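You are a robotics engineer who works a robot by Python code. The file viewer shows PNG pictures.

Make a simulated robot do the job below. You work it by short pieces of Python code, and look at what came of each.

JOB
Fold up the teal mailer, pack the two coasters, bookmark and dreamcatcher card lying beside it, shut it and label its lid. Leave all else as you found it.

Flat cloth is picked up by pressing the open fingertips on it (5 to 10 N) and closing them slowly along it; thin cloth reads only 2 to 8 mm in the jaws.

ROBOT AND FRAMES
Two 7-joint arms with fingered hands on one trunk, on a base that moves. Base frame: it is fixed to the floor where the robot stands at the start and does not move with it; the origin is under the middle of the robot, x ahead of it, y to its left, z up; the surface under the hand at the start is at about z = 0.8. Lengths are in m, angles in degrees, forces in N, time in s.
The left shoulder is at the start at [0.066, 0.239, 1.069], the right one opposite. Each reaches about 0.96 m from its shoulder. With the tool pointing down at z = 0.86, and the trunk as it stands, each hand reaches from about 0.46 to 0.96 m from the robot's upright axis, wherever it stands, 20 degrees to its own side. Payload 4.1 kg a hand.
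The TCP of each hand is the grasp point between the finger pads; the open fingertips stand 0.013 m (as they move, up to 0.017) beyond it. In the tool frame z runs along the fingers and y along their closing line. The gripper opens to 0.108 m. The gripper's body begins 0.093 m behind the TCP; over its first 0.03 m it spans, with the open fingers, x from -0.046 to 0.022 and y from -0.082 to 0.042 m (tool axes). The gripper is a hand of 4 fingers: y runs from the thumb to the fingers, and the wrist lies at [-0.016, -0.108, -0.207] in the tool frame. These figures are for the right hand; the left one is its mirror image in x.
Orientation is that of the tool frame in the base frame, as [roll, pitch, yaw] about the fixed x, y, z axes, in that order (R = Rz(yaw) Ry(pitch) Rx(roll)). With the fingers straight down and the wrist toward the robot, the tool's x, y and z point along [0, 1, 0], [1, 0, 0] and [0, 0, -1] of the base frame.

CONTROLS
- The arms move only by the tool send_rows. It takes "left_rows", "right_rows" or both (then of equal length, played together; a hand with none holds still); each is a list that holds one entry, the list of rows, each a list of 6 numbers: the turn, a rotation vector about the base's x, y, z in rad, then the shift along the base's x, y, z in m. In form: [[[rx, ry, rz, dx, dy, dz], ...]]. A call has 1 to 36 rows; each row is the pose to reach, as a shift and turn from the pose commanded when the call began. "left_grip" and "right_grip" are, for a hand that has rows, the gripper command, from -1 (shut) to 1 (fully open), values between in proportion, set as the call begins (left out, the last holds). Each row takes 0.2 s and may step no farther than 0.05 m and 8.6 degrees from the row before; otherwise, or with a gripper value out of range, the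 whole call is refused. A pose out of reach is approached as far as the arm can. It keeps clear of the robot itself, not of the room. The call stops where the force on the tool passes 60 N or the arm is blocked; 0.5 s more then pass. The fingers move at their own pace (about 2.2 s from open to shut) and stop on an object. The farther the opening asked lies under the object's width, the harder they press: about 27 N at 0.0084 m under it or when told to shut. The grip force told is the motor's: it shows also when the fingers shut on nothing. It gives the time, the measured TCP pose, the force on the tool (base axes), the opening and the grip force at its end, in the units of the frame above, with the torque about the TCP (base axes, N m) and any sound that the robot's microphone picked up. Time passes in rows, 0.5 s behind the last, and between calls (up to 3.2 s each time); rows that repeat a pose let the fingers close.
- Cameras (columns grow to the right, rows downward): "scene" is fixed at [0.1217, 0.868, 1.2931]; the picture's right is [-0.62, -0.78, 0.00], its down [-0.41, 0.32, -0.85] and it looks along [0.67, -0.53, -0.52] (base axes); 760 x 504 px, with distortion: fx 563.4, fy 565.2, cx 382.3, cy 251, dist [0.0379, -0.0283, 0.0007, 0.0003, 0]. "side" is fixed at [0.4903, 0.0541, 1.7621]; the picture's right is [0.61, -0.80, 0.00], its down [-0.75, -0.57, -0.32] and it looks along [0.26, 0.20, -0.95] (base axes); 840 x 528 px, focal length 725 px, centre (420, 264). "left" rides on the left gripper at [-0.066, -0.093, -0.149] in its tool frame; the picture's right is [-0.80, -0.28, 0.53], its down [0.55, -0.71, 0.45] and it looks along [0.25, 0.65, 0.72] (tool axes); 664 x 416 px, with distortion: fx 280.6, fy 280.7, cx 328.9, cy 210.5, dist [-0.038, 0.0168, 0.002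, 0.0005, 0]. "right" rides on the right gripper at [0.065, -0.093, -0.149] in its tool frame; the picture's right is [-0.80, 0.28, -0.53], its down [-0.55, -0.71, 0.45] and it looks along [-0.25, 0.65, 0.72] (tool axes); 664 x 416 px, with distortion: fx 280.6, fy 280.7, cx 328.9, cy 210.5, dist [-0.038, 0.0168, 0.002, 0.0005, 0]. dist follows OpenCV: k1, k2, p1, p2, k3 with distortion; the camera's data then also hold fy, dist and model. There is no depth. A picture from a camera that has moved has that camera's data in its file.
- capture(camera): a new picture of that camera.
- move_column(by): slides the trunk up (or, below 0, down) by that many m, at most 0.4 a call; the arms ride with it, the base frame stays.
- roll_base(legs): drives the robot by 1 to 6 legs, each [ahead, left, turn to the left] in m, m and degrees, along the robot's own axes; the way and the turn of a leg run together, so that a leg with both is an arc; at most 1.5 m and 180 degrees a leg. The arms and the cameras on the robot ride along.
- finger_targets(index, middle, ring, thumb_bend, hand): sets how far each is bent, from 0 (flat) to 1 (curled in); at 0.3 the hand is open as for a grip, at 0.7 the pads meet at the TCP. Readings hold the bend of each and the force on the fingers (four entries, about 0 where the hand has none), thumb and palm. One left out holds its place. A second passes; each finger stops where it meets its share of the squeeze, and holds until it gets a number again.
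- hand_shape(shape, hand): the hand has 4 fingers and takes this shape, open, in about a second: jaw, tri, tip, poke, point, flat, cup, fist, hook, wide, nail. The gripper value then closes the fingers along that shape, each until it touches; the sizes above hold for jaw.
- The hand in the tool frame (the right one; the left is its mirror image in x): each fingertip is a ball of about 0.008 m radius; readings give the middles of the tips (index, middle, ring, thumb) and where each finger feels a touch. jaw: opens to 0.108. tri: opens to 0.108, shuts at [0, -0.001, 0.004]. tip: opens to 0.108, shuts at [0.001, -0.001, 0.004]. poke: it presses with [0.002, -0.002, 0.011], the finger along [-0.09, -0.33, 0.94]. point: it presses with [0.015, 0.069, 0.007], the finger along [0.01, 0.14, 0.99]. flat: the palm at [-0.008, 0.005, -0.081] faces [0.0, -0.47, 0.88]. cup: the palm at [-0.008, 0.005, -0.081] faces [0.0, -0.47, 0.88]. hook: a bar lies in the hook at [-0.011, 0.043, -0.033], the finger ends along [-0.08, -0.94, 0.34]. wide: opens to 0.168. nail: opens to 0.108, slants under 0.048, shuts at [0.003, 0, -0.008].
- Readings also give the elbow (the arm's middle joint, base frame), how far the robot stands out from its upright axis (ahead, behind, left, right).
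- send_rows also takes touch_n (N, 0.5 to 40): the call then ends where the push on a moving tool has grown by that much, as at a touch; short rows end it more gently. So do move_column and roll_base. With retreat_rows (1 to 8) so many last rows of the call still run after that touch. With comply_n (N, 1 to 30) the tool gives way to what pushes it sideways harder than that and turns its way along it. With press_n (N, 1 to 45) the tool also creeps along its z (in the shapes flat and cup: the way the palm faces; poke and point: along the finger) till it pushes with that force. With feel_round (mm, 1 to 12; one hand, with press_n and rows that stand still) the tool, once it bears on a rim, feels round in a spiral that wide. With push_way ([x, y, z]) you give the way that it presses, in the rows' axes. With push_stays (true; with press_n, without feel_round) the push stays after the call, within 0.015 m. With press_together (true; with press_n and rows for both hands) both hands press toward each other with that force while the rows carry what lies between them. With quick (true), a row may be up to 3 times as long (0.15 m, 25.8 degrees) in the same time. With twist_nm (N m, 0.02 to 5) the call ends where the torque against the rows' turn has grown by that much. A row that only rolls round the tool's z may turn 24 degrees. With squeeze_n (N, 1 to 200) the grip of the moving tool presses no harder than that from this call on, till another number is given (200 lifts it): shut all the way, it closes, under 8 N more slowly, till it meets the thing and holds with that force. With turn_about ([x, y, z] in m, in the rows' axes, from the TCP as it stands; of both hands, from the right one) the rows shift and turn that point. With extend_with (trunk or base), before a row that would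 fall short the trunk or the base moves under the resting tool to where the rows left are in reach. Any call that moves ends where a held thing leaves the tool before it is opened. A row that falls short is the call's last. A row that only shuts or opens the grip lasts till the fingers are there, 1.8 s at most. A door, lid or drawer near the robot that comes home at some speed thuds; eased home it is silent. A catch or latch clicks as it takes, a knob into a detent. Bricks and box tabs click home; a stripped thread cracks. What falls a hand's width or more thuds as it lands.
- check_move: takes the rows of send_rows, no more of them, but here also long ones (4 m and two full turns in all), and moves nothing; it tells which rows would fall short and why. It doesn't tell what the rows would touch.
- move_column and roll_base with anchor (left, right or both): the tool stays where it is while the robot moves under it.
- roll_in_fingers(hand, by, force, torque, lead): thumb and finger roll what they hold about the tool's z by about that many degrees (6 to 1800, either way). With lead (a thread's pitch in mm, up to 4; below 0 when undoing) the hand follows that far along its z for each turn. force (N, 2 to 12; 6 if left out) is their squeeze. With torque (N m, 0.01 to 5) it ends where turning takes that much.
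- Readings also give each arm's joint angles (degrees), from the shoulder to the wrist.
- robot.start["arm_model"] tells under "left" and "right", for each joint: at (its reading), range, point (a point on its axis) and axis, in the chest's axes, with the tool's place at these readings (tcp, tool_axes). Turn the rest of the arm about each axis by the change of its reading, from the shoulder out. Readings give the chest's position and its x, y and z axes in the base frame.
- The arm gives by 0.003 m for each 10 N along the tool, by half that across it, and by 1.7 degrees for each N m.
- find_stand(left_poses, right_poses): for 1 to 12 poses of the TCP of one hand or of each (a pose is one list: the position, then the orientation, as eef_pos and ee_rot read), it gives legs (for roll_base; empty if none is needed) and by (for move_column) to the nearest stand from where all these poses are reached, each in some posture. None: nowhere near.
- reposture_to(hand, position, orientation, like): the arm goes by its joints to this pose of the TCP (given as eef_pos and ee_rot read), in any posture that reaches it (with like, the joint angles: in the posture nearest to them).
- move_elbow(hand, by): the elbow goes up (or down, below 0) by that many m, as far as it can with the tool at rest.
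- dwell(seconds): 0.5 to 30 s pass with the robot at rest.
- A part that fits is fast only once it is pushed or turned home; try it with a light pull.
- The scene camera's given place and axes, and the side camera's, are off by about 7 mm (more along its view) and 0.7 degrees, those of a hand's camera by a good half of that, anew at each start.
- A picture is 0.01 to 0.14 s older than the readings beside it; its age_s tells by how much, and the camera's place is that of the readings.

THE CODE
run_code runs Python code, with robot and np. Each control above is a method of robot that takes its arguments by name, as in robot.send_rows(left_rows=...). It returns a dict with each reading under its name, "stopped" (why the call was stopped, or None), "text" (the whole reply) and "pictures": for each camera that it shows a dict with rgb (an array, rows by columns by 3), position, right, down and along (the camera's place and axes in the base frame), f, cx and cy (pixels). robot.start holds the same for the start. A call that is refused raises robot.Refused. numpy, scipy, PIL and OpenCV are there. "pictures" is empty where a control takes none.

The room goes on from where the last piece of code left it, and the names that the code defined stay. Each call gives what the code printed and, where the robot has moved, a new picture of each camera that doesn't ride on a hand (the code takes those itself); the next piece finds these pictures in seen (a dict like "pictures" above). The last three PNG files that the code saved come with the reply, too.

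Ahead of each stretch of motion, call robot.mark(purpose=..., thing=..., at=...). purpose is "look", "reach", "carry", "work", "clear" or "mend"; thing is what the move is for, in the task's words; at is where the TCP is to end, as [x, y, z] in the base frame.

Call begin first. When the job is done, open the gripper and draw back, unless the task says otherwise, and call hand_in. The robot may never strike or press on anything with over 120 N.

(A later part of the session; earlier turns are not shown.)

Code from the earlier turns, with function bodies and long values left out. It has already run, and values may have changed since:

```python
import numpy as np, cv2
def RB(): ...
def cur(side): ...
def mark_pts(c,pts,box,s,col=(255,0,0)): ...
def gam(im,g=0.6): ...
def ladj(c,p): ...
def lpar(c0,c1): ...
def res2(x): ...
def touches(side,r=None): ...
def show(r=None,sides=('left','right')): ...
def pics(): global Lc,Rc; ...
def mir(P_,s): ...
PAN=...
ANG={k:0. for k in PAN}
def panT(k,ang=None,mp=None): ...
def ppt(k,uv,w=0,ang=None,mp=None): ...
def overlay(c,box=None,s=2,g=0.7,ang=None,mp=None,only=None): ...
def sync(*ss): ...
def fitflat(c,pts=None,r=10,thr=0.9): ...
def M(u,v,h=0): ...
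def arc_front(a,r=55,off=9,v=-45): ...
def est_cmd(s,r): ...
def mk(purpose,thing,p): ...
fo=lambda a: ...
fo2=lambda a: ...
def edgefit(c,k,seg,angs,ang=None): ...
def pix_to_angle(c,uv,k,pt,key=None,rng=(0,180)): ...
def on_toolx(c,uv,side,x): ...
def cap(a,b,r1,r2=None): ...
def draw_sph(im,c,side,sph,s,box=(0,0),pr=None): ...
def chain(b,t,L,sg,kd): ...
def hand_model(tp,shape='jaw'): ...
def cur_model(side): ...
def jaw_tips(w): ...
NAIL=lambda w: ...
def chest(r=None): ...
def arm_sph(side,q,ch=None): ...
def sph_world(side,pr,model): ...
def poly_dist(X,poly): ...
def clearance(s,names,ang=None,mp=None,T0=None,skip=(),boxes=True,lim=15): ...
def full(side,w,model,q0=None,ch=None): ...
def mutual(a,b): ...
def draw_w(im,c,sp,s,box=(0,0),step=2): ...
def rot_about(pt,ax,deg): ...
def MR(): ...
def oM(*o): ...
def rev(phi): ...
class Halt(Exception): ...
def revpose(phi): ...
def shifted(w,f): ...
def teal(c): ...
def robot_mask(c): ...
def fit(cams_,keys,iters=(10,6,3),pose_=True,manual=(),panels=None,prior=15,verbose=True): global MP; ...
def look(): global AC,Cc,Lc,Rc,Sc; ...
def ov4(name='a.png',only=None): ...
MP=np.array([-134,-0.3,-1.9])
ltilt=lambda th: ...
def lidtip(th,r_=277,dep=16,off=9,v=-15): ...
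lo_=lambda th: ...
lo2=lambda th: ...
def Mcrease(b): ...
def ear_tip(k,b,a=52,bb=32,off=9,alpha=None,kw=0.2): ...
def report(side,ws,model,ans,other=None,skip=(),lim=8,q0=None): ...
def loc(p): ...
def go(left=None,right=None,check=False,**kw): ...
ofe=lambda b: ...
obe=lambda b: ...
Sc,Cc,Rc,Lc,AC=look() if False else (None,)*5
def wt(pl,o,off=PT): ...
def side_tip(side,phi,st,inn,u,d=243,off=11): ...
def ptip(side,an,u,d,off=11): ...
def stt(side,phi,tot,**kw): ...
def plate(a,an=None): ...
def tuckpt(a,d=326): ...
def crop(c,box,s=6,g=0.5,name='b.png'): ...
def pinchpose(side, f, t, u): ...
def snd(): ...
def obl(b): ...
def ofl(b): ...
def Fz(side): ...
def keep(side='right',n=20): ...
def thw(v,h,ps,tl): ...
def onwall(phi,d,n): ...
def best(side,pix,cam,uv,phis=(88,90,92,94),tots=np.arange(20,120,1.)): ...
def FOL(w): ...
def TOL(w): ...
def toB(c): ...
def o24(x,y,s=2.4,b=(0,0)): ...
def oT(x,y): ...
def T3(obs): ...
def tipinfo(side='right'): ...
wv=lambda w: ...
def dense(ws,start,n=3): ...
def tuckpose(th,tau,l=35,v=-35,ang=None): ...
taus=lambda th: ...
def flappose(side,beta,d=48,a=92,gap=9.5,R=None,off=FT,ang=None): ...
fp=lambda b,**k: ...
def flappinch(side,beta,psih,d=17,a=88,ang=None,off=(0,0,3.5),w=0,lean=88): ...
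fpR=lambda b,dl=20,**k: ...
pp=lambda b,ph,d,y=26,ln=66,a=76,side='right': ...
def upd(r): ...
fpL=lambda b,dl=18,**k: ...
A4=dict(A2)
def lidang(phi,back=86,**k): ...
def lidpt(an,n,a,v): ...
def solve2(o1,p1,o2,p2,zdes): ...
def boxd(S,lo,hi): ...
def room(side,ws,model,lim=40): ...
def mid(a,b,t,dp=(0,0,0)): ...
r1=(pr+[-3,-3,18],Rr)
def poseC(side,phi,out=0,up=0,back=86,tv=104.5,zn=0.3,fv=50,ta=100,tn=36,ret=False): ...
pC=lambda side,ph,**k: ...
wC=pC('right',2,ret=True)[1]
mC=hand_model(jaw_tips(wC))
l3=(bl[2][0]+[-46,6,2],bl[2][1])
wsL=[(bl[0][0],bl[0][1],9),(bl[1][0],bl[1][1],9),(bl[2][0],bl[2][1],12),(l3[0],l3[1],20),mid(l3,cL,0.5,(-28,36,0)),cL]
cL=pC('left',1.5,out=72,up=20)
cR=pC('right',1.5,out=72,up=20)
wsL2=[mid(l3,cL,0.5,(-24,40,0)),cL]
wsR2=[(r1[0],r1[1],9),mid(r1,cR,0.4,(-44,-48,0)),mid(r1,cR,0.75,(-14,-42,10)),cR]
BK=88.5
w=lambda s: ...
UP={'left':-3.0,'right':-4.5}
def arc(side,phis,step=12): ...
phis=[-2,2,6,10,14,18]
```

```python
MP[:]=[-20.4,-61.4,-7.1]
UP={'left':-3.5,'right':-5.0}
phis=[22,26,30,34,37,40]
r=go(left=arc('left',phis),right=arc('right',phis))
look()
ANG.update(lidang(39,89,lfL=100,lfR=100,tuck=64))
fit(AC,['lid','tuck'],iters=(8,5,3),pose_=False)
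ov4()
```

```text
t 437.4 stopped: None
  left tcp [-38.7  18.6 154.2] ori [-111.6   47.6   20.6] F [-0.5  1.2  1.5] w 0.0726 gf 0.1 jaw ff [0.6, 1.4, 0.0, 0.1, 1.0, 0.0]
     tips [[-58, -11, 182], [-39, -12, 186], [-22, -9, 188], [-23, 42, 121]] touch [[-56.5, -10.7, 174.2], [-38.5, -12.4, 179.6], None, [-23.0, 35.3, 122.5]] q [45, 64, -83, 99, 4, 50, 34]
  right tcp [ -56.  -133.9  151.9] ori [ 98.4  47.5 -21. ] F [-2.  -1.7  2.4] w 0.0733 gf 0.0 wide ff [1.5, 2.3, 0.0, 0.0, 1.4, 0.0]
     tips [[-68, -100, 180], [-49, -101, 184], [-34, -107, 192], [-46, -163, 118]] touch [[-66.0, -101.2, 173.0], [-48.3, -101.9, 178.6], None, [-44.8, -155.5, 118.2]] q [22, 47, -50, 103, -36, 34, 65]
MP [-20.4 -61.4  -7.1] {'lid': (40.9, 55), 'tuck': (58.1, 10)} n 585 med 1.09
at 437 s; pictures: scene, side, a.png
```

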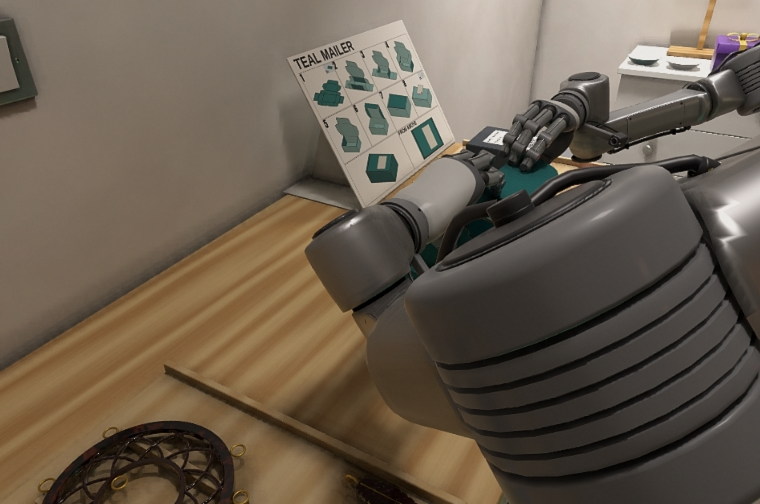

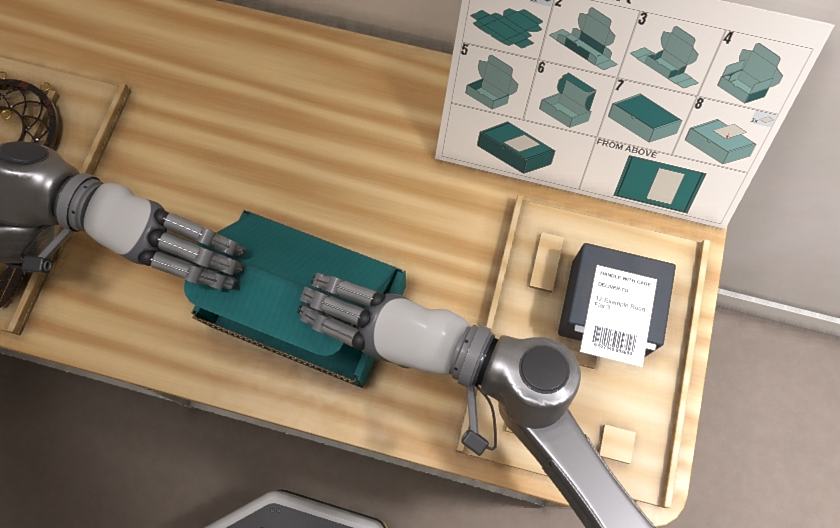

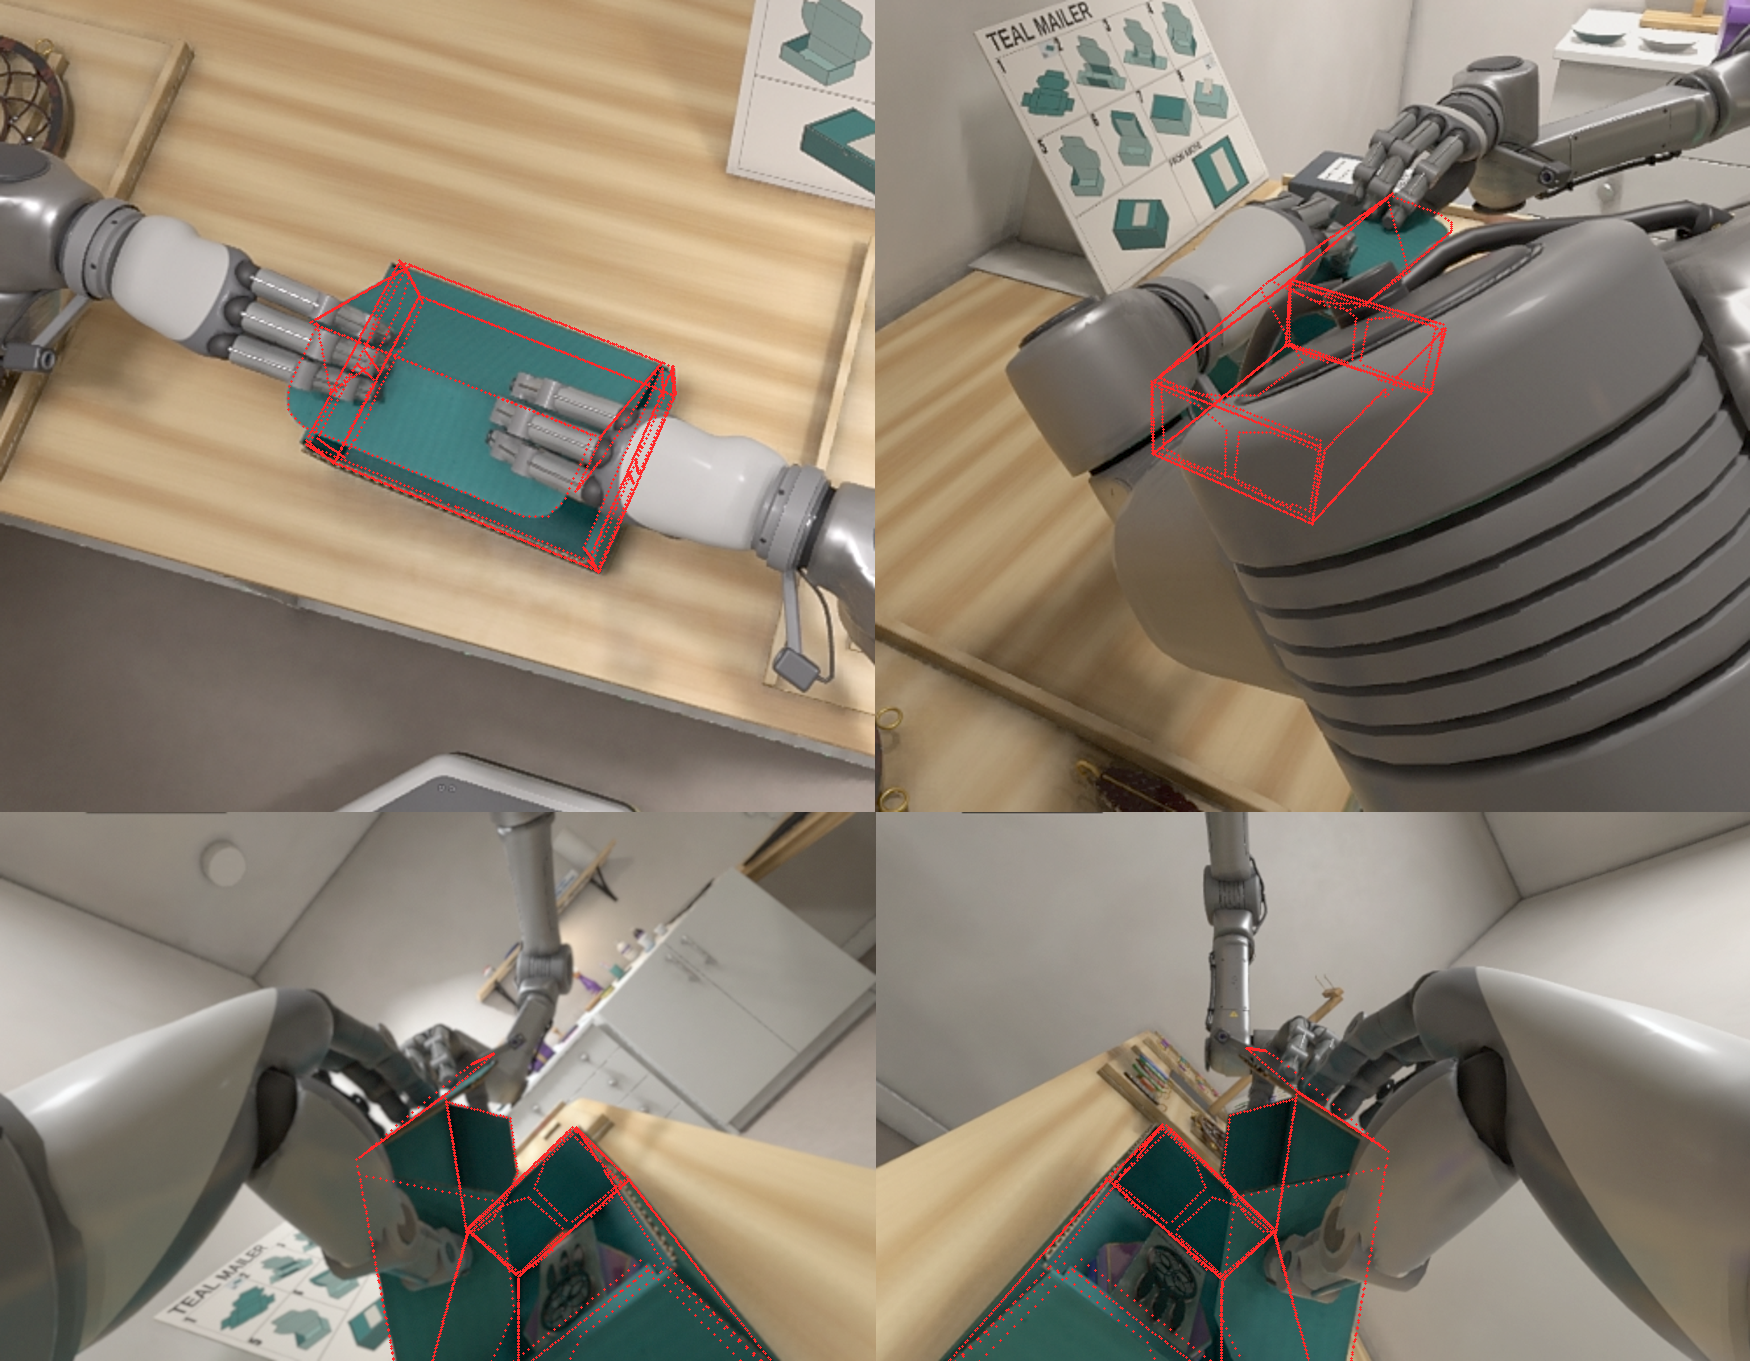

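```python
show()
print(ANG, MP, UP)
look()
ov4()
```

```text
t 437.4 stopped: None
  left tcp [-38.7  18.6 154.2] ori [-111.6   47.6   20.6] F [-0.5  1.2  1.5] w 0.0726 gf 0.1 jaw ff [0.6, 1.4, 0.0, 0.1, 1.0, 0.0]
     tips [[-58, -11, 182], [-39, -12, 186], [-22, -9, 188], [-23, 42, 121]] touch [[-56.5, -10.7, 174.2], [-38.5, -12.4, 179.6], None, [-23.0, 35.3, 122.5]] q [45, 64, -83, 99, 4, 50, 34]
  right tcp [ -56.  -133.9  151.9] ori [ 98.4  47.5 -21. ] F [-2.  -1.7  2.4] w 0.0733 gf 0.0 wide ff [1.5, 2.3, 0.0, 0.0, 1.4, 0.0]
     tips [[-68, -100, 180], [-49, -101, 184], [-34, -107, 192], [-46, -163, 118]] touch [[-66.0, -101.2, 173.0], [-48.3, -101.9, 178.6], None, [-44.8, -155.5, 118.2]] q [22, 47, -50, 103, -36, 34, 65]
{'base': 0.0, 'front': 87, 'back': 89, 'lid': np.float64(40.86244224544382), 'tuck': np.float64(58.08166701493545), 'feL': 90, 'beL': 90, 'sideL': 90, 'stripL': 90, 'inL': 90, 'lfL': 100, 'feR': 90, 'beR': 90, 'sideR': 90, 'stripR': 90, 'inR': 90, 'lfR': 100} [-20.4 -61.4  -7.1] {'left': -3.5, 'right': -5.0}
at 437 s; pictures: a.png
```

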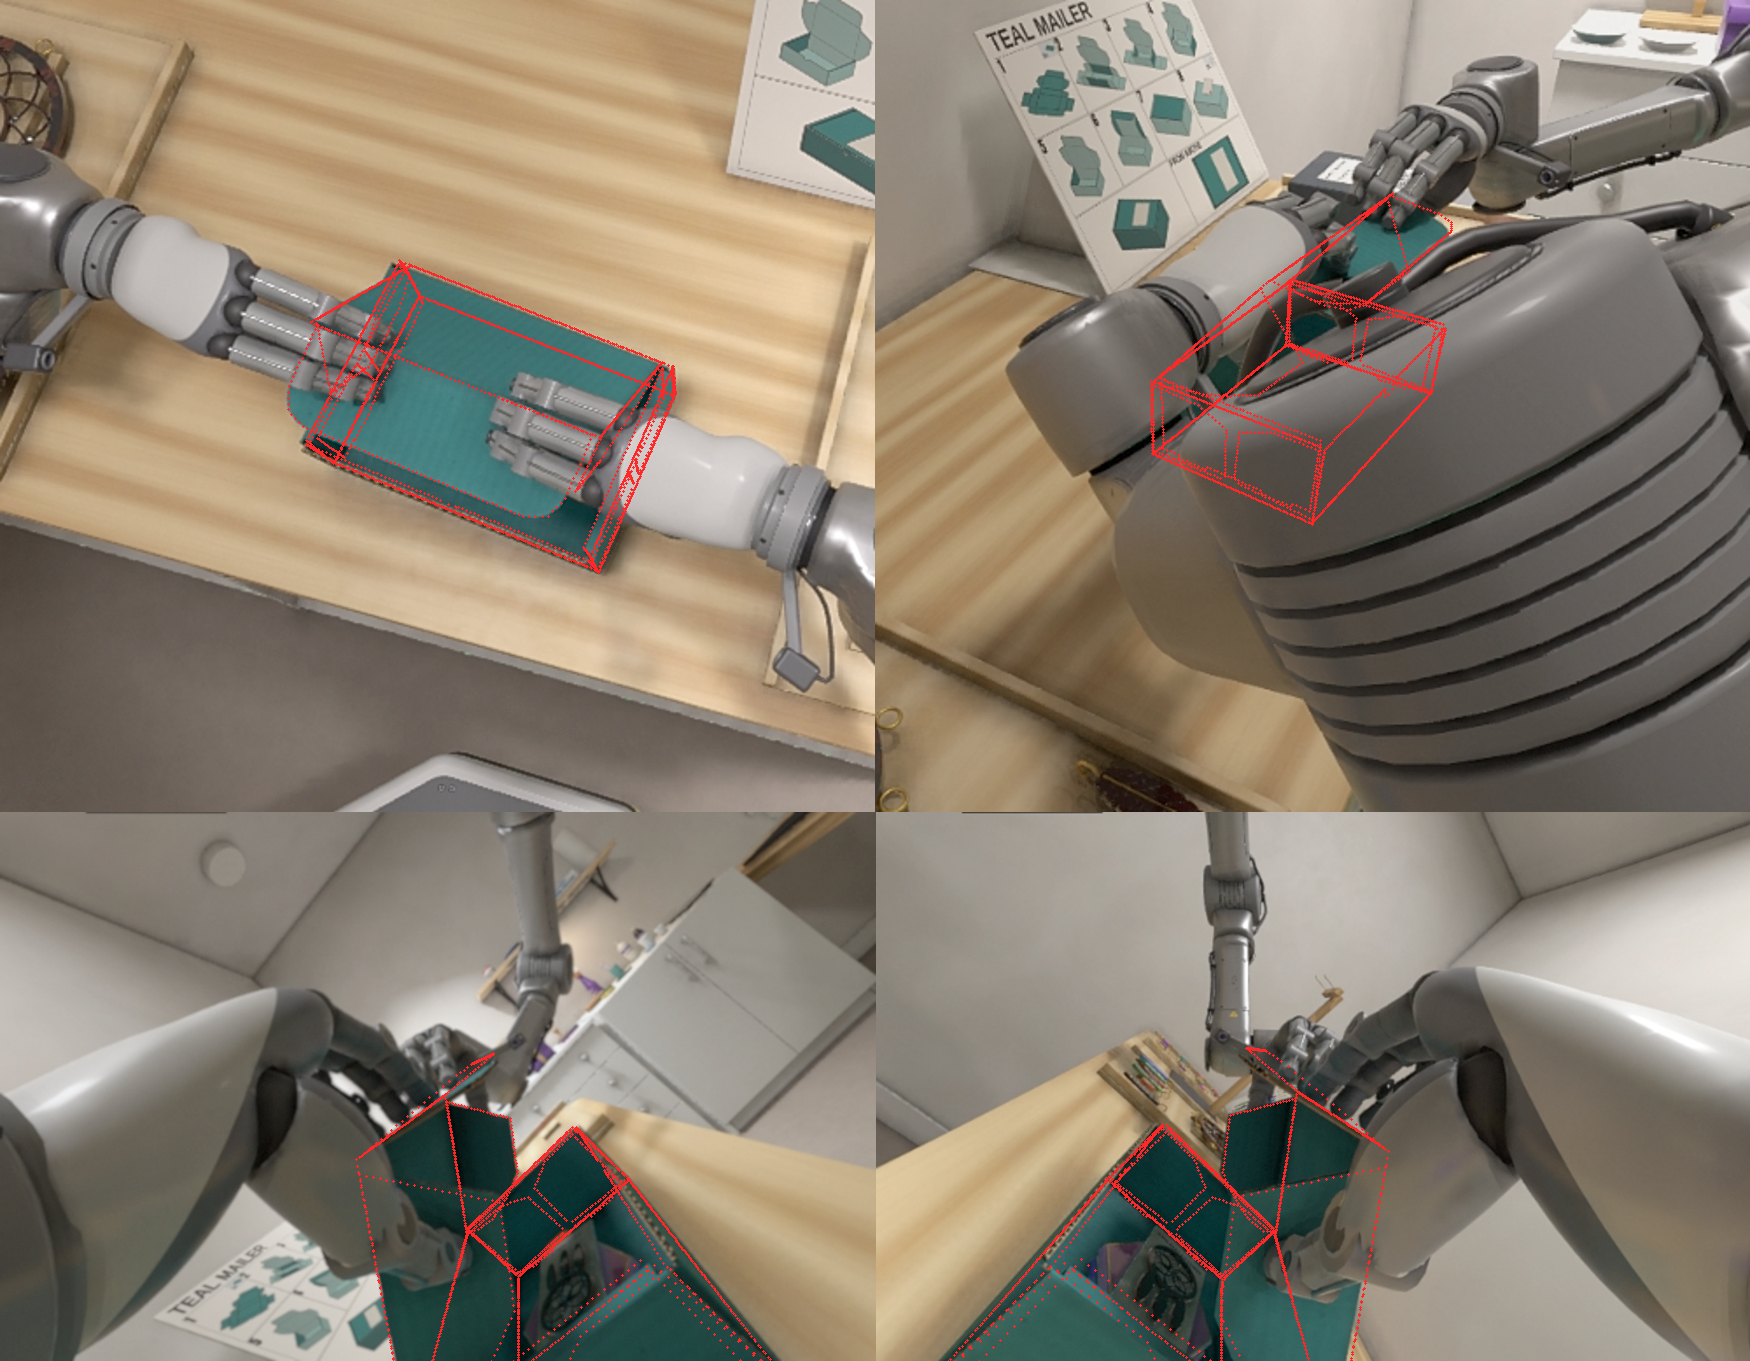

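```python
phis=[44,48,51,54]
mk('work','mailer lid',arc('right',phis)[-1][0])
r=go(left=arc('left',phis),right=arc('right',phis))
show()
ANG.update(lid=55)
look()
fit(AC,['lid','tuck'],iters=4,pose_=False)
print(ANG,MP)
ov4()
```

```text
t 438.7 stopped: None
  left tcp [-55.8  20.8 126.6] ori [-124.5   42.3   38.5] F [-1.4  1.6  1.4] w 0.0727 gf 0.3 jaw ff [0.5, 1.1, 0.1, 0.0, 1.3, 0.0]
     tips [[-81, -8, 150], [-65, -10, 158], [-48, -6, 164], [-32, 45, 98]] touch [[-77.9, -8.6, 143.1], [-61.4, -11.0, 152.8], None, [-33.2, 37.6, 99.5]] q [38, 63, -78, 100, 0, 48, 19]
  right tcp [ -72.8 -131.6  125.8] ori [110.8  42.2 -38.9] F [-1.  -1.6  2.2] w 0.0723 gf 0.0 wide ff [0.8, 2.1, 0.1, 0.1, 1.2, 0.0]
     tips [[-90, -97, 149], [-74, -100, 158], [-61, -104, 169], [-55, -162, 96]] touch [[-86.4, -98.6, 143.4], [-70.5, -98.5, 152.1], None, [-53.5, -154.1, 97.3]] q [16, 45, -47, 104, -41, 35, 51]
t 438.7 stopped: None
  left tcp [-55.8  20.8 126.6] ori [-124.5   42.3   38.5] F [-1.4  1.6  1.4] w 0.0727 gf 0.3 jaw ff [0.5, 1.1, 0.1, 0.0, 1.3, 0.0]
     tips [[-81, -8, 150], [-65, -10, 158], [-48, -6, 164], [-32, 45, 98]] touch [[-77.9, -8.6, 143.1], [-61.4, -11.0, 152.8], None, [-33.2, 37.6, 99.5]] q [38, 63, -78, 100, 0, 48, 19]
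  right tcp [ -72.8 -131.6  125.8] ori [110.8  42.2 -38.9] F [-1.  -1.6  2.2] w 0.0723 gf 0.0 wide ff [0.8, 2.1, 0.1, 0.1, 1.2, 0.0]
     tips [[-90, -97, 149], [-74, -100, 158], [-61, -104, 169], [-55, -162, 96]] touch [[-86.4, -98.6, 143.4], [-70.5, -98.5, 152.1], None, [-53.5, -154.1, 97.3]] q [16, 45, -47, 104, -41, 35, 51]
Traceback (most recent call last):
  File "code214", line 7, in <module>
    fit(AC,['lid','tuck'],iters=4,pose_=False)
    ~~~^^^^^^^^^^^^^^^^^^^^^^^^^^^^^^^^^^^^^^^
  File "code43", line 27, in fit
    for rad in iters:
               ^^^^^
TypeError: 'int' object is not iterable
at 439 s; pictures: scene, side
```

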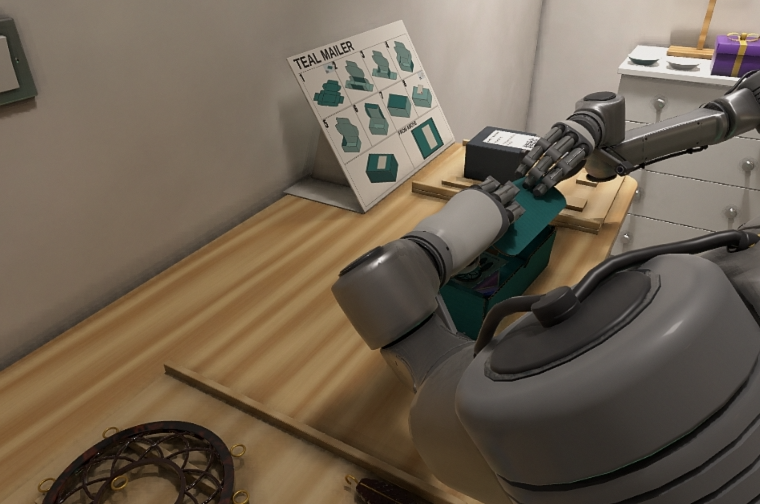

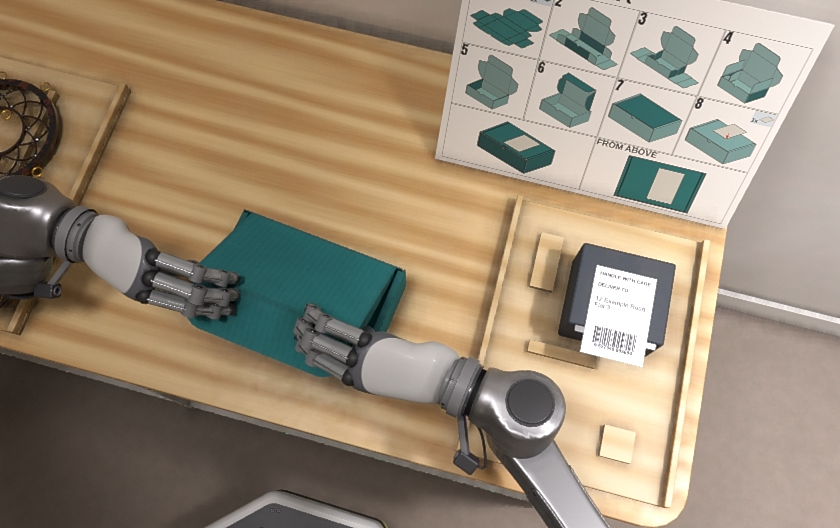

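```python
ANG.update(lid=55,tuck=58)
fit(AC,['lid','tuck'],iters=(5,3,2),pose_=False)
print(ANG,MP)
ov4()
from PIL import Image
im=np.hstack([Lc['rgb'],Rc['rgb']])
Image.fromarray(im).resize((im.shape[1]*3//2,im.shape[0]*3//2),Image.LANCZOS).save('b.png')
```

```text
MP [-20.4 -61.4  -7.1] {'lid': (54.8, 61), 'tuck': (64.1, 62)} n 511 med 0.88
{'base': 0.0, 'front': 87, 'back': 89, 'lid': np.float64(54.8390039789756), 'tuck': np.float64(64.12974588877431), 'feL': 90, 'beL': 90, 'sideL': 90, 'stripL': 90, 'inL': 90, 'lfL': 100, 'feR': 90, 'beR': 90, 'sideR': 90, 'stripR': 90, 'inR': 90, 'lfR': 100} [-20.4 -61.4  -7.1]
at 439 s; pictures: a.png, b.png
```

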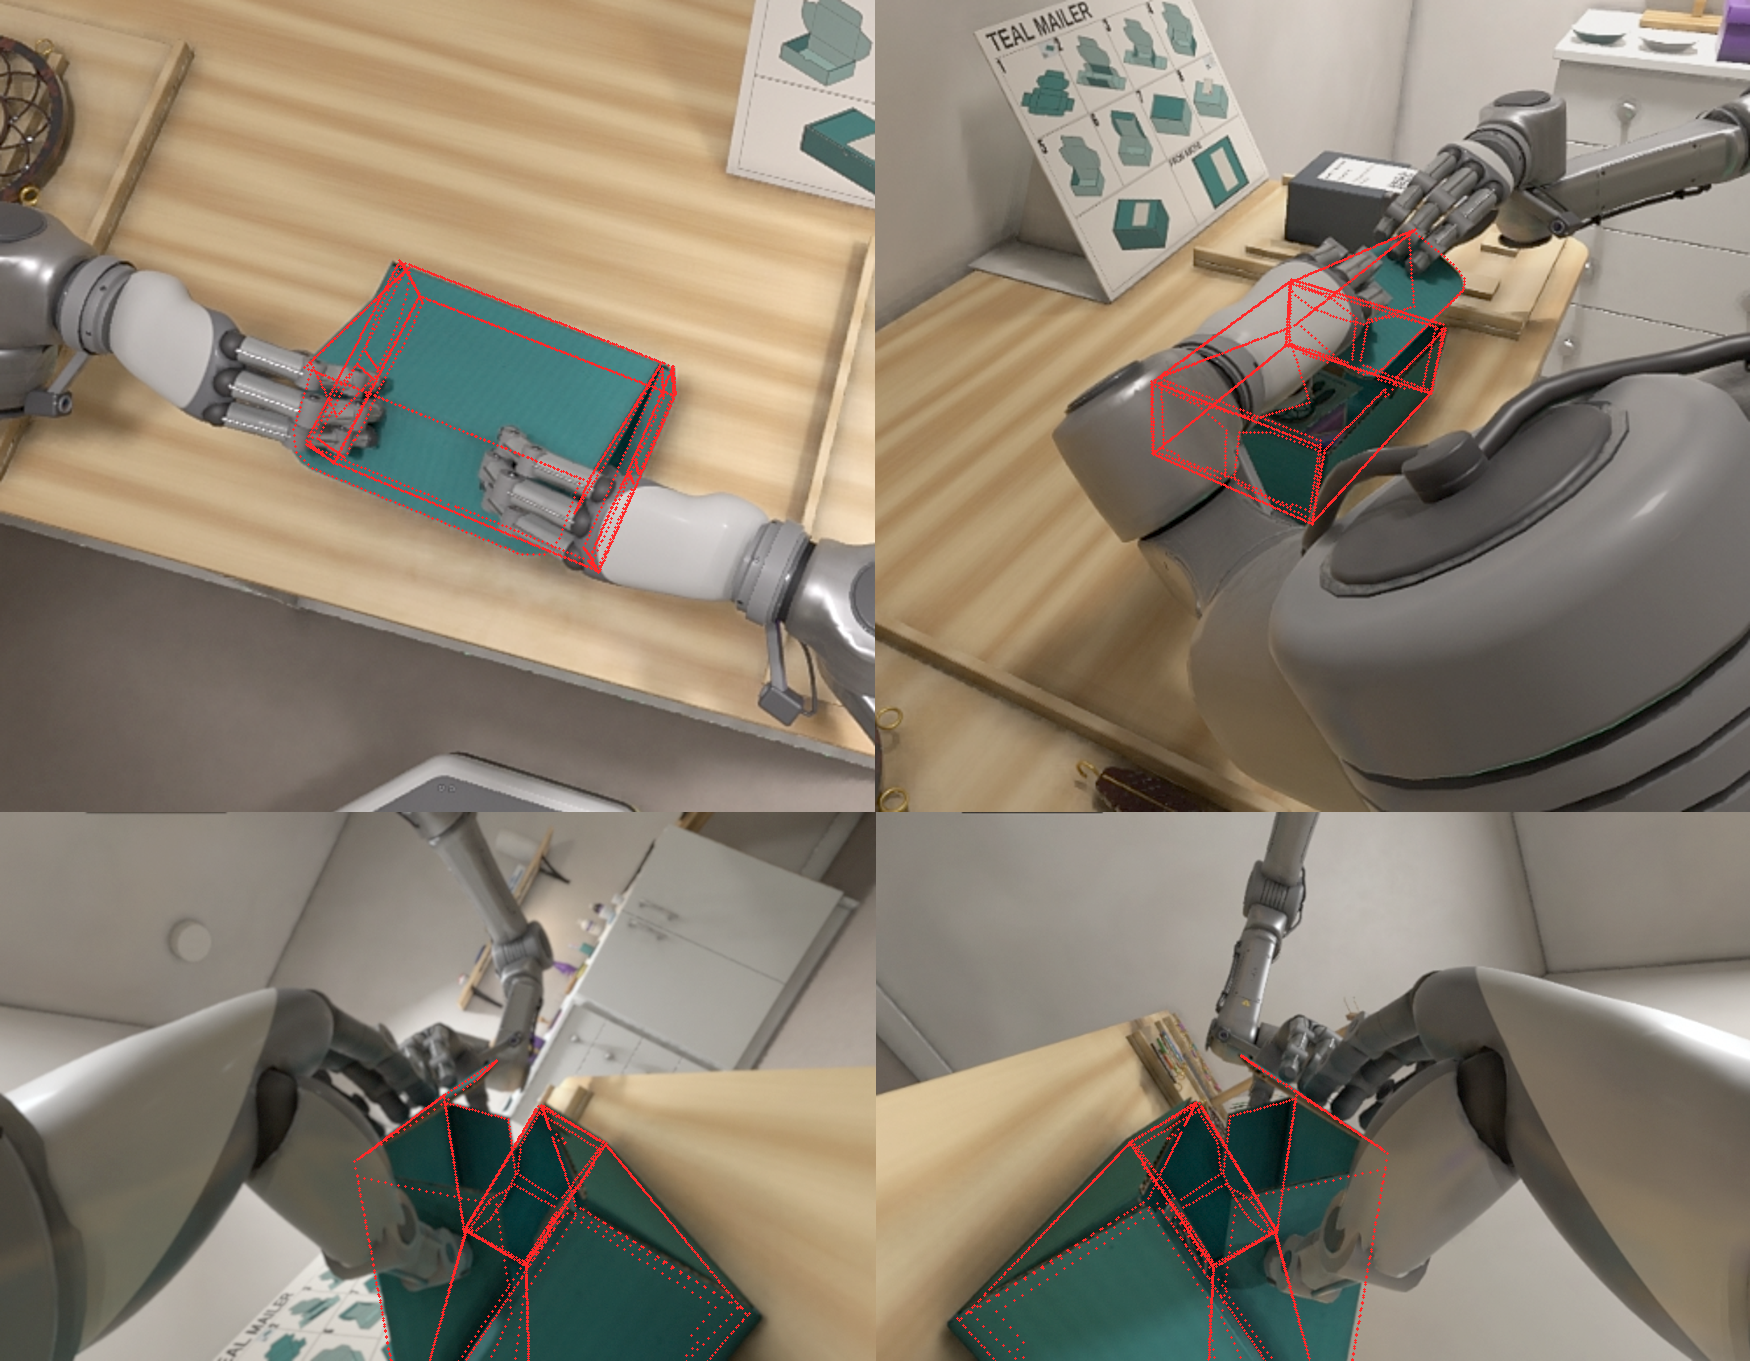

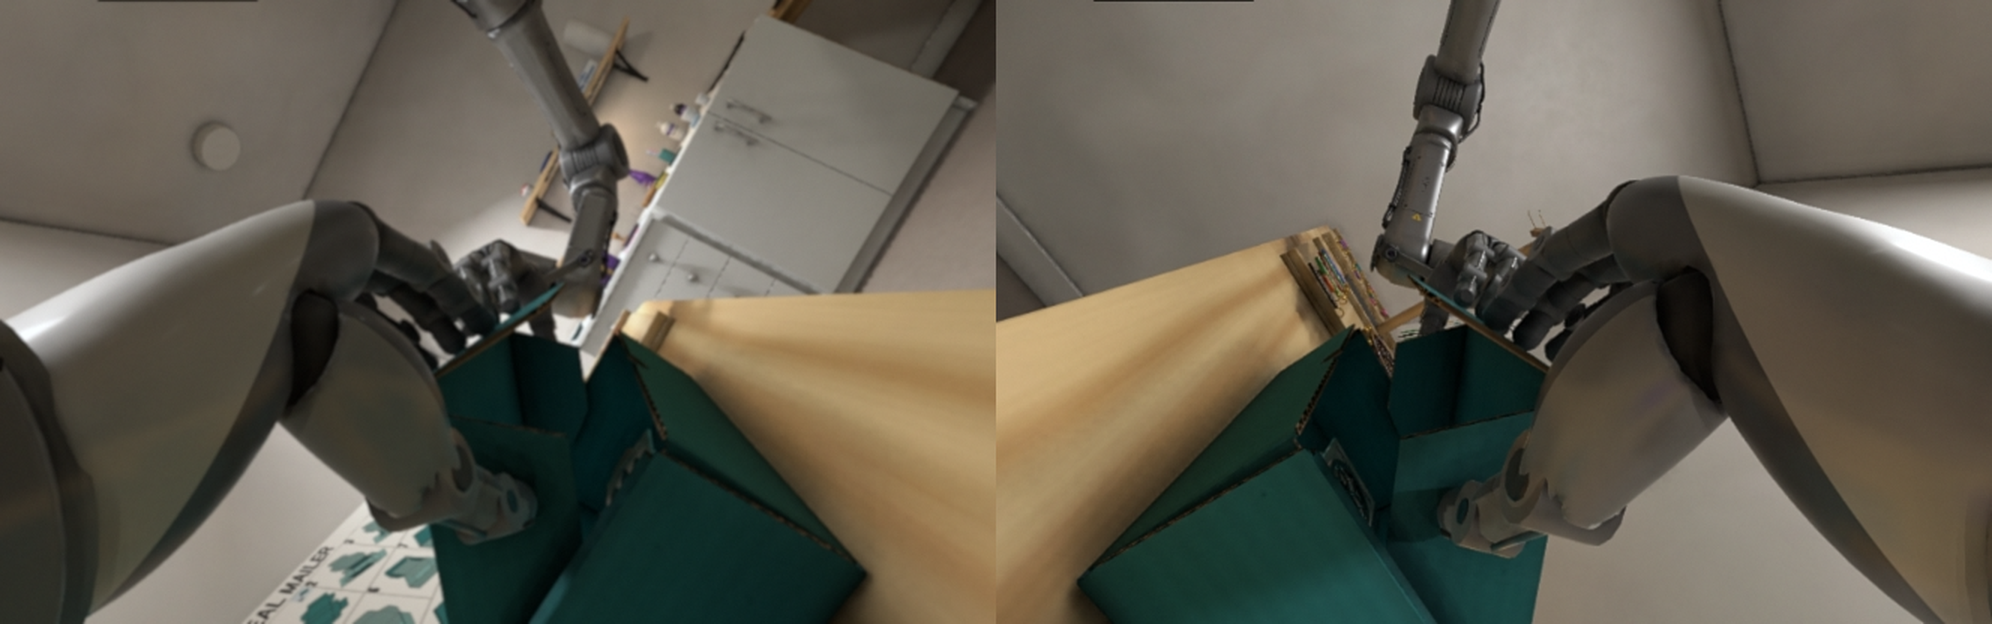

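```python
for k in ('lid','tuck','lfL','lfR','front'): print(k,PAN[k])
an=dict(ANG)
print('crease',loc(ppt('lid',(288,0),0,an)[0]),'tip',loc(ppt('tuck',(351,0),0,an)[0]),'hinge',loc(ppt('lid',(143.5,0),0,an)[0]))
```

```text
lid ('back', ((143.5, 0), (0, -1)), [(143.5, -102), (288, -102), (288, 102), (143.5, 102)])
tuck ('lid', ((288, 0), (0, -1)), [(288, -97), (331, -97), (345, -91), (351, -77), (351, 77), (345, 91), (331, 97), (288, 97)])
lfL ('lid', ((0, 102), (1, 0)), [(146, 102), (149, 115), (161, 131), (183, 148), (207, 162), (260, 162), (281, 102)])
lfR ('lid', ((0, -102), (-1, 0)), [(146, -102), (149, -115), (161, -131), (183, -148), (207, -162), (260, -162), (281, -102)])
front ('base', ((-74, 0), (0, 1)), [(-74, -110), (-143, -110), (-143, -10), (-134, -6), (-132, 0), (-134, 6), (-143, 10), (-143, 110), (-74, 110)])
crease [-41.5  -0.  154.8] tip [-97.1  -0.  125.2] hinge [75.2 -0.  69.5]
at 439 s; pictures: none, as the robot has not moved
```

```python
from scipy.optimize import brentq
def angT(th,t):
    a=dict(ANG);a.update(back=89,lid=180-th-89,tuck=t,lfL=90,lfR=90);return a
def poseT(th,t,l=33,w=40,v=0,gapf=0,gapt=0,ret=False):
    an=angT(th,t);tp=np.array(jaw_tips(w),float)
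    T=loc(ppt('tuck',(288+l,v),-9.5-gapt,an)[0])
    d=np.linalg.norm((tp[1]-tp[3])[1:])
    Ff=lambda a:loc(ppt('lid',(288-a,v),-9.5-gapf,an)[0])
    a=brentq(lambda a:np.linalg.norm(Ff(a)-T)-d,-5,70);F=Ff(a)
    el=np.degrees(np.arctan2(F[2]-T[2],F[0]-T[0]))
    e0=np.degrees(np.arctan2(-(tp[1]-tp[3])[2],(tp[1]-tp[3])[1]))
    tilt=el-e0;R=oM(0,tilt,0)
    p=M(T[0],v,0);p[2]=T[2];p=p-R@tp[3]
    return ((p,R),a,tilt) if ret else (p,R)
print(loc(ppt('lid',(288,0),0,angT(35.2,64))[0]))
for th,t in [(35.2,64),(34,72),(33,80),(31,90),(29.5,100),(28,107),(25,106),(22,104),(20,102)]:
    P,a,tl=poseT(th,t,ret=True);print(th,t,np.round(P[0]),round(a,1),round(tl,1),'tip',loc(ppt('tuck',(351,0),0,angT(th,t))[0]).round(1))
m40=hand_model(jaw_tips(40));m73=hand_model(jaw_tips(73));m55=hand_model(jaw_tips(55))
Lf=full('left',cur('left'),m73)
s0=cur('right');P1=poseT(35.2,64,v=-5)
w1=(s0[0]-s0[1][:,2]*22+[0,-6,8],s0[1])
w2=mid(w1,P1,0.4,(-5,-15,35))
w3=mid(w1,P1,0.8,(0,-5,35))
w4=(P1[0]+[0,0,14],P1[1])
ws=dense([w1,w2,w3,w4,P1],s0,3)
report('right',ws,m55,angT(35.2,64),other=Lf,lim=12)
room('right',ws,m55)
go(right=[w1,w2,w3,w4],check=True)
```

```text
[-42.9   0.  152.8]
35.2 64 [-68. -53. 150.] 21.1 4.8 tip [-98.1   0.  122.4]
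34 72 [-69. -53. 145.] 22.3 9.9 tip [-94.2   0.  111.5]
33 80 [-68. -53. 140.] 24.1 14.3 tip [-88.9   0.  102.1]
31 90 [-68. -54. 132.] 27.4 19.6 tip [-81.1   0.   89.9]
29.5 100 [-65. -54. 126.] 31.9 22.9 tip [-71.6   0.   81.3]
28 107 [-63. -54. 121.] 35.9 24.7 tip [-64.4  -0.   75.5]
25 106 [-66. -54. 115.] 35.3 27.7 tip [-65.6   0.   68.3]
22 104 [-70. -53. 109.] 34.1 30.7 tip [-67.5   0.   61.2]
20 102 [-72. -53. 105.] 33.0 32.6 tip [-69.3   0.   56.5]
0 [ -75 -140  133] {'middletip/lid': -2, 'ringtip/lid': 9, 'indextip/tuck': -3, 'middletip/tuck': -3, 'ringtip/tuck': 10, 'thumb/lfR': 9, 'thumbtip/lfR': -7} ('middletip', 'middletip', 89) [104  35  51] 
1 [ -78 -147  139] {'middletip/lid': 5, 'indextip/tuck': 4, 'middletip/tuck': 4, 'thumbtip/lfR': 1} ('middletip', 'middletip', 97) [106  35  52] 
2 [ -81 -154  146] {'middletip/lid': 12, 'indextip/tuck': 11, 'middletip/tuck': 11, 'thumbtip/lfR': 8} ('middletip', 'middletip', 105) [107  35  52] 
3 [ -81 -147  158] {'thumbtip/lfR': 4} ('indextip', 'middletip', 95) [116  15  65] 
4 [ -81 -139  171] {'thumbtip/lid': 6, 'thumbtip/tuck': 4, 'thumbtip/lfR': 6} ('indextip', 'middletip', 87) [125 -12  78] 
5 [ -81 -131  183] {'thumbtip/lid': 11, 'thumbtip/tuck': 5} ('indextip', 'middle', 83) [134 -39  77] 
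6 [ -78 -115  183] {'thumbtip/tuck': 11} ('indextip', 'ringtip', 69) [139 -63  76] 
7 [-75 -99 184] {} ('indextip', 'ringtip', 57) [139 -85  78] 
8 [-71 -83 184] {} ('indextip', 'ringtip', 47) [ 137 -104   83] 
9 [-70 -75 178] {} ('indextip', 'ringtip', 41) [ 134 -110   85] 
10 [-70 -66 171] {} ('indextip', 'ringtip', 36) [ 132 -113  104] 
11 [-69 -58 164] {} ('indextip', 'ringtip', 33) [ 130 -113  117] 
12 [-69 -58 159] {'indextip/lid': 11, 'middletip/lid': 11, 'thumbtip/tuck': 10} ('indextip', 'ringtip', 33) [ 130 -113  118] 
13 [-69 -58 155] {'indextip/lid': 7, 'middletip/lid': 8, 'ringtip/lid': 11, 'thumbtip/tuck': 6} ('index', 'ringtip', 33) [ 129 -112  118] 
14 [-69 -58 150] {'indextip/lid': 3, 'middletip/lid': 4, 'ringtip/lid': 7, 'thumbtip/tuck': 1} ('index', 'ringtip', 33) [ 129 -112  118] 
0 [ -75 -140  133] {} [ 15  46 -47 104 -40  35  51] [np.float64(0.0)]
1 [ -78 -147  139] {} [ 15  47 -46 106 -40  35  52] [np.float64(0.0)]
2 [ -81 -154  146] {} [ 15  48 -45 107 -40  35  52] [np.float64(0.0)]
3 [ -81 -147  158] {} [ 15  51 -50 116 -44  15  65] [np.float64(0.0)]
4 [ -81 -139  171] {} [ 25  58 -65 125 -44 -12  78] [np.float64(0.0)]
5 [ -81 -131  183] {} [ 37  58 -80 134 -32 -39  77] [np.float64(0.0)]
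6 [ -78 -115  183] {} [ 42  49 -84 139 -21 -63  76] [np.float64(0.0)]
7 [-75 -99 184] {} [ 45  39 -82 139 -12 -85  78] [np.float64(0.0)]
8 [-71 -83 184] {} [  47   28  -78  137   -2 -104   83] [np.float64(0.0)]
9 [-70 -75 178] {} [  47   23  -76  134    1 -110   85] [np.float64(0.0)]
10 [-70 -66 171] {} [  58   24  -83  132   15 -113  104] [np.float64(0.0)]
11 [-69 -58 164] {} [  67   24  -86  130   27 -113  117] [np.float64(0.0)]
12 [-69 -58 159] {} [  66   24  -87  130   27 -113  118] [np.float64(0.0)]
13 [-69 -58 155] {} [  66   24  -87  129   26 -112  118] [np.float64(0.0)]
14 [-69 -58 150] {} [  66   23  -88  129   26 -112  118] [np.float64(0.0)]
16 rows: every row is in reach
at 439 s; pictures: scene, side
```

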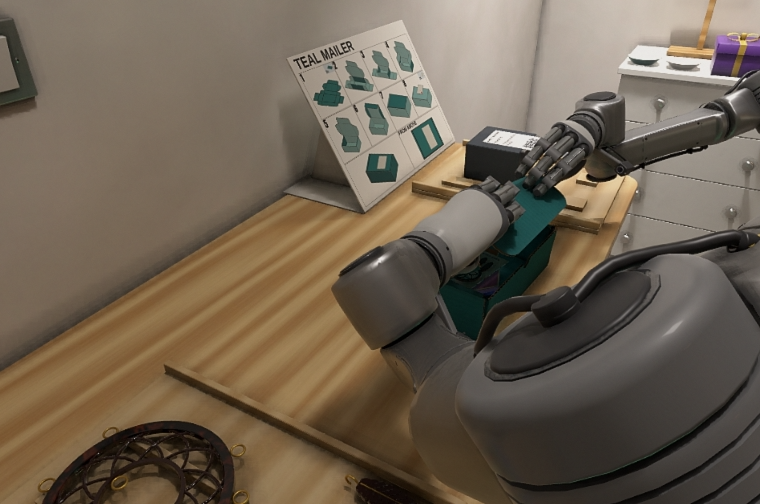

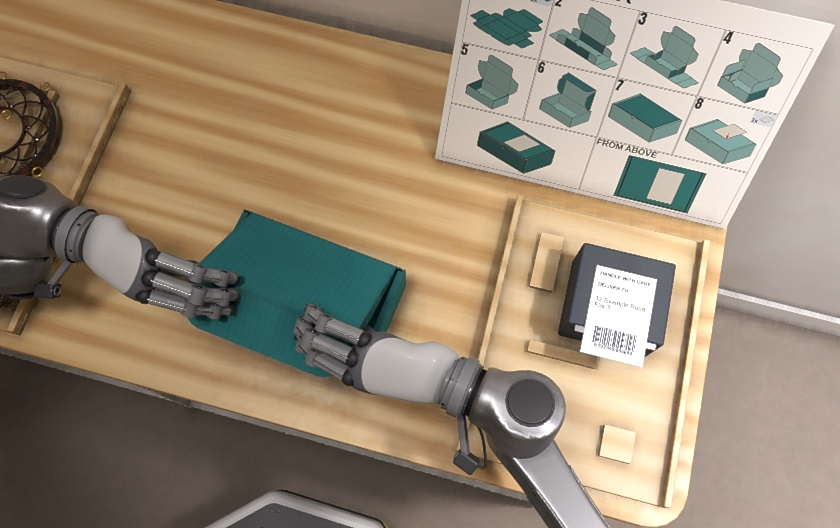

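```python
P1=poseT(35.2,64,l=38,v=-3)
print(poseT(35.2,64,l=38,ret=True)[1:],poseT(28,107,l=38,ret=True)[1:])
w1=(s0[0]-s0[1][:,2]*22+[0,-10,8],s0[1])
w2=mid(w1,P1,0.35,(-3,-32,42))
w3=mid(w1,P1,0.75,(0,-10,45))
w4=(P1[0]+[0,0,12],P1[1])
report('right',dense([w1,w2],s0,3),m73,angT(35.2,64),other=Lf,lim=14)
report('right',dense([w3,w4],w2,3),m40,angT(35.2,64),other=Lf,lim=14)
go(right=[w1,w2,w3,w4],check=True)
```

```text
(14.902255260277165, np.float64(10.888680608867041)) (30.375373879928638, np.float64(33.27948805310453))
0 [ -75 -141  133] {'middletip/lid': 4, 'ringtip/lid': 14, 'indextip/tuck': 3, 'middletip/tuck': 3, 'ringtip/tuck': 14, 'thumb/lfR': 14, 'thumbtip/lfR': 0} ('middletip', 'middletip', 85) [104  35  51] 
1 [ -78 -150  139] {'middletip/lid': 11, 'indextip/tuck': 10, 'middletip/tuck': 10, 'thumbtip/lfR': 9} ('middletip', 'middletip', 94) [106  36  52] 
2 [ -81 -158  146] {} ('middletip', 'middletip', 104) [107  36  52] 
3 [ -81 -157  161] {} ('indextip', 'middletip', 101) [115  19  62] 
4 [ -81 -156  175] {} ('indextip', 'middle', 100) [123  -1  73] 
5 [ -82 -155  190] {} ('indextip', 'middle', 103) [131 -24  77] 
0 [ -80 -134  191] {} ('indextip', 'middle', 92) [138 -51  72] 
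1 [ -78 -112  193] {} ('indextip', 'ringtip', 75) [140 -76  71] 
2 [-75 -91 195] {} ('indextip', 'ringtip', 58) [138 -97  73] 
3 [-75 -80 184] {} ('indextip', 'ringtip', 46) [ 134 -107   76] 
4 [-74 -68 173] {} ('indextip', 'ringtip', 35) [ 128 -113   71] 
5 [-74 -56 163] {'indextip/lid': 9, 'middletip/lid': 9, 'ringtip/lid': 12, 'indextip/tuck': 12, 'middletip/tuck': 12, 'ringtip/tuck': 13, 'thumbtip/tuck': 9} ('indextip', 'ringtip', 26) [ 120 -113   57] 
16 rows: every row is in reach
at 439 s; pictures: scene, side
```

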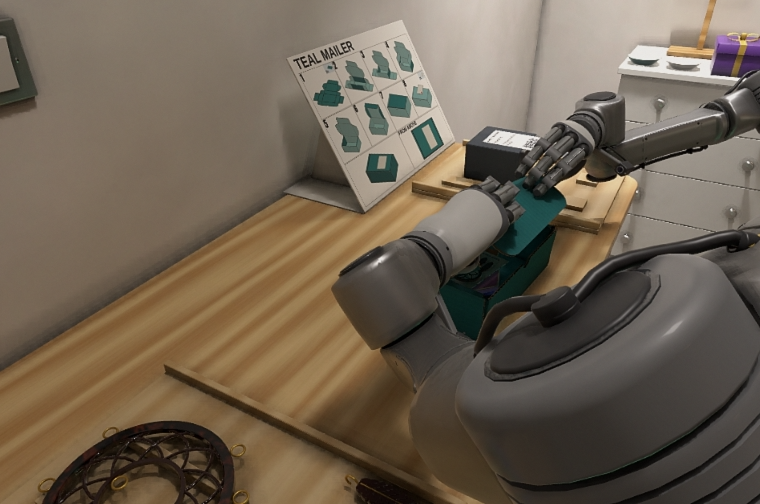

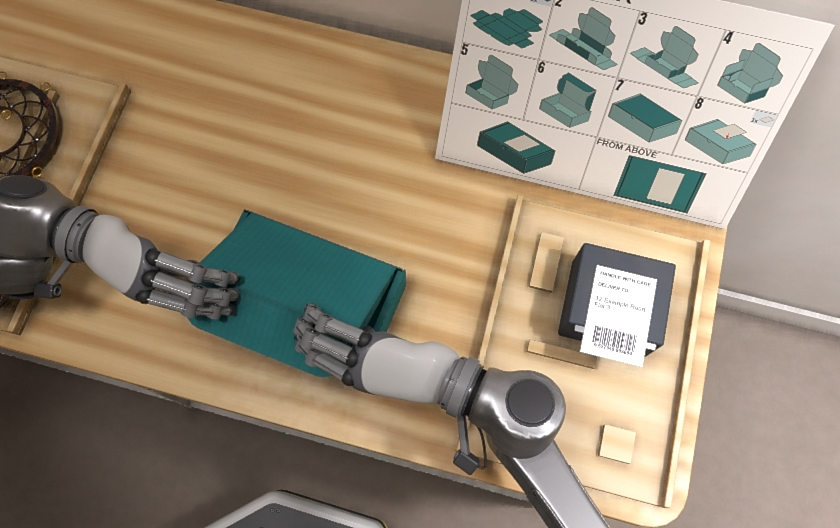

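```python
P1=poseT(36.5,62,l=38,v=-3);w4=(P1[0]+[0,0,14],P1[1])
mk('reach','mailer tuck flap',w4[0])
r=go(right=[(*w1,12),w2],quiet=True)
print(r['stopped'],np.round(r['left_force'],1) if 'left_force' in r else '')
r=go(right=[w3,w4],rg=wv(40))
look()
fit(AC,['lid','tuck'],iters=(5,3,2),pose_=False)
ov4()
```

```text
None 
t 443.6 stopped: None
  right tcp [-72.4 -55.7 168.3] ori [-7.3  8.1 -0.1] F [ 0.4 -0.4  0.4] w 0.04 gf 0.0 wide ff [0.0, 0.1, 0.1, 0.0, 0.0, 0.1]
     tips [[-44, -51, 169], [-45, -69, 167], [-49, -86, 172], [-99, -55, 162]] touch None q [24, -4, -56, 120, -27, -116, 55]
Traceback (most recent call last):
  File "code219", line 6, in <module>
    look()
    ~~~~^^
  File "code43", line 61, in look
    Sc=fcam('side');Cc=fcam('scene');Rc=hcam('right');Lc=hcam('left');AC=[Sc,Cc,Rc,Lc]
                                        ~~~~^^^^^^^^^
  File "code9", line 55, in hcam
    i=2 if side=='left' else 3;c0=P[side];c1=cs[i]
                                  ~^^^^^^
TypeError: tuple indices must be integers or slices, not str
at 444 s; pictures: scene, side
```

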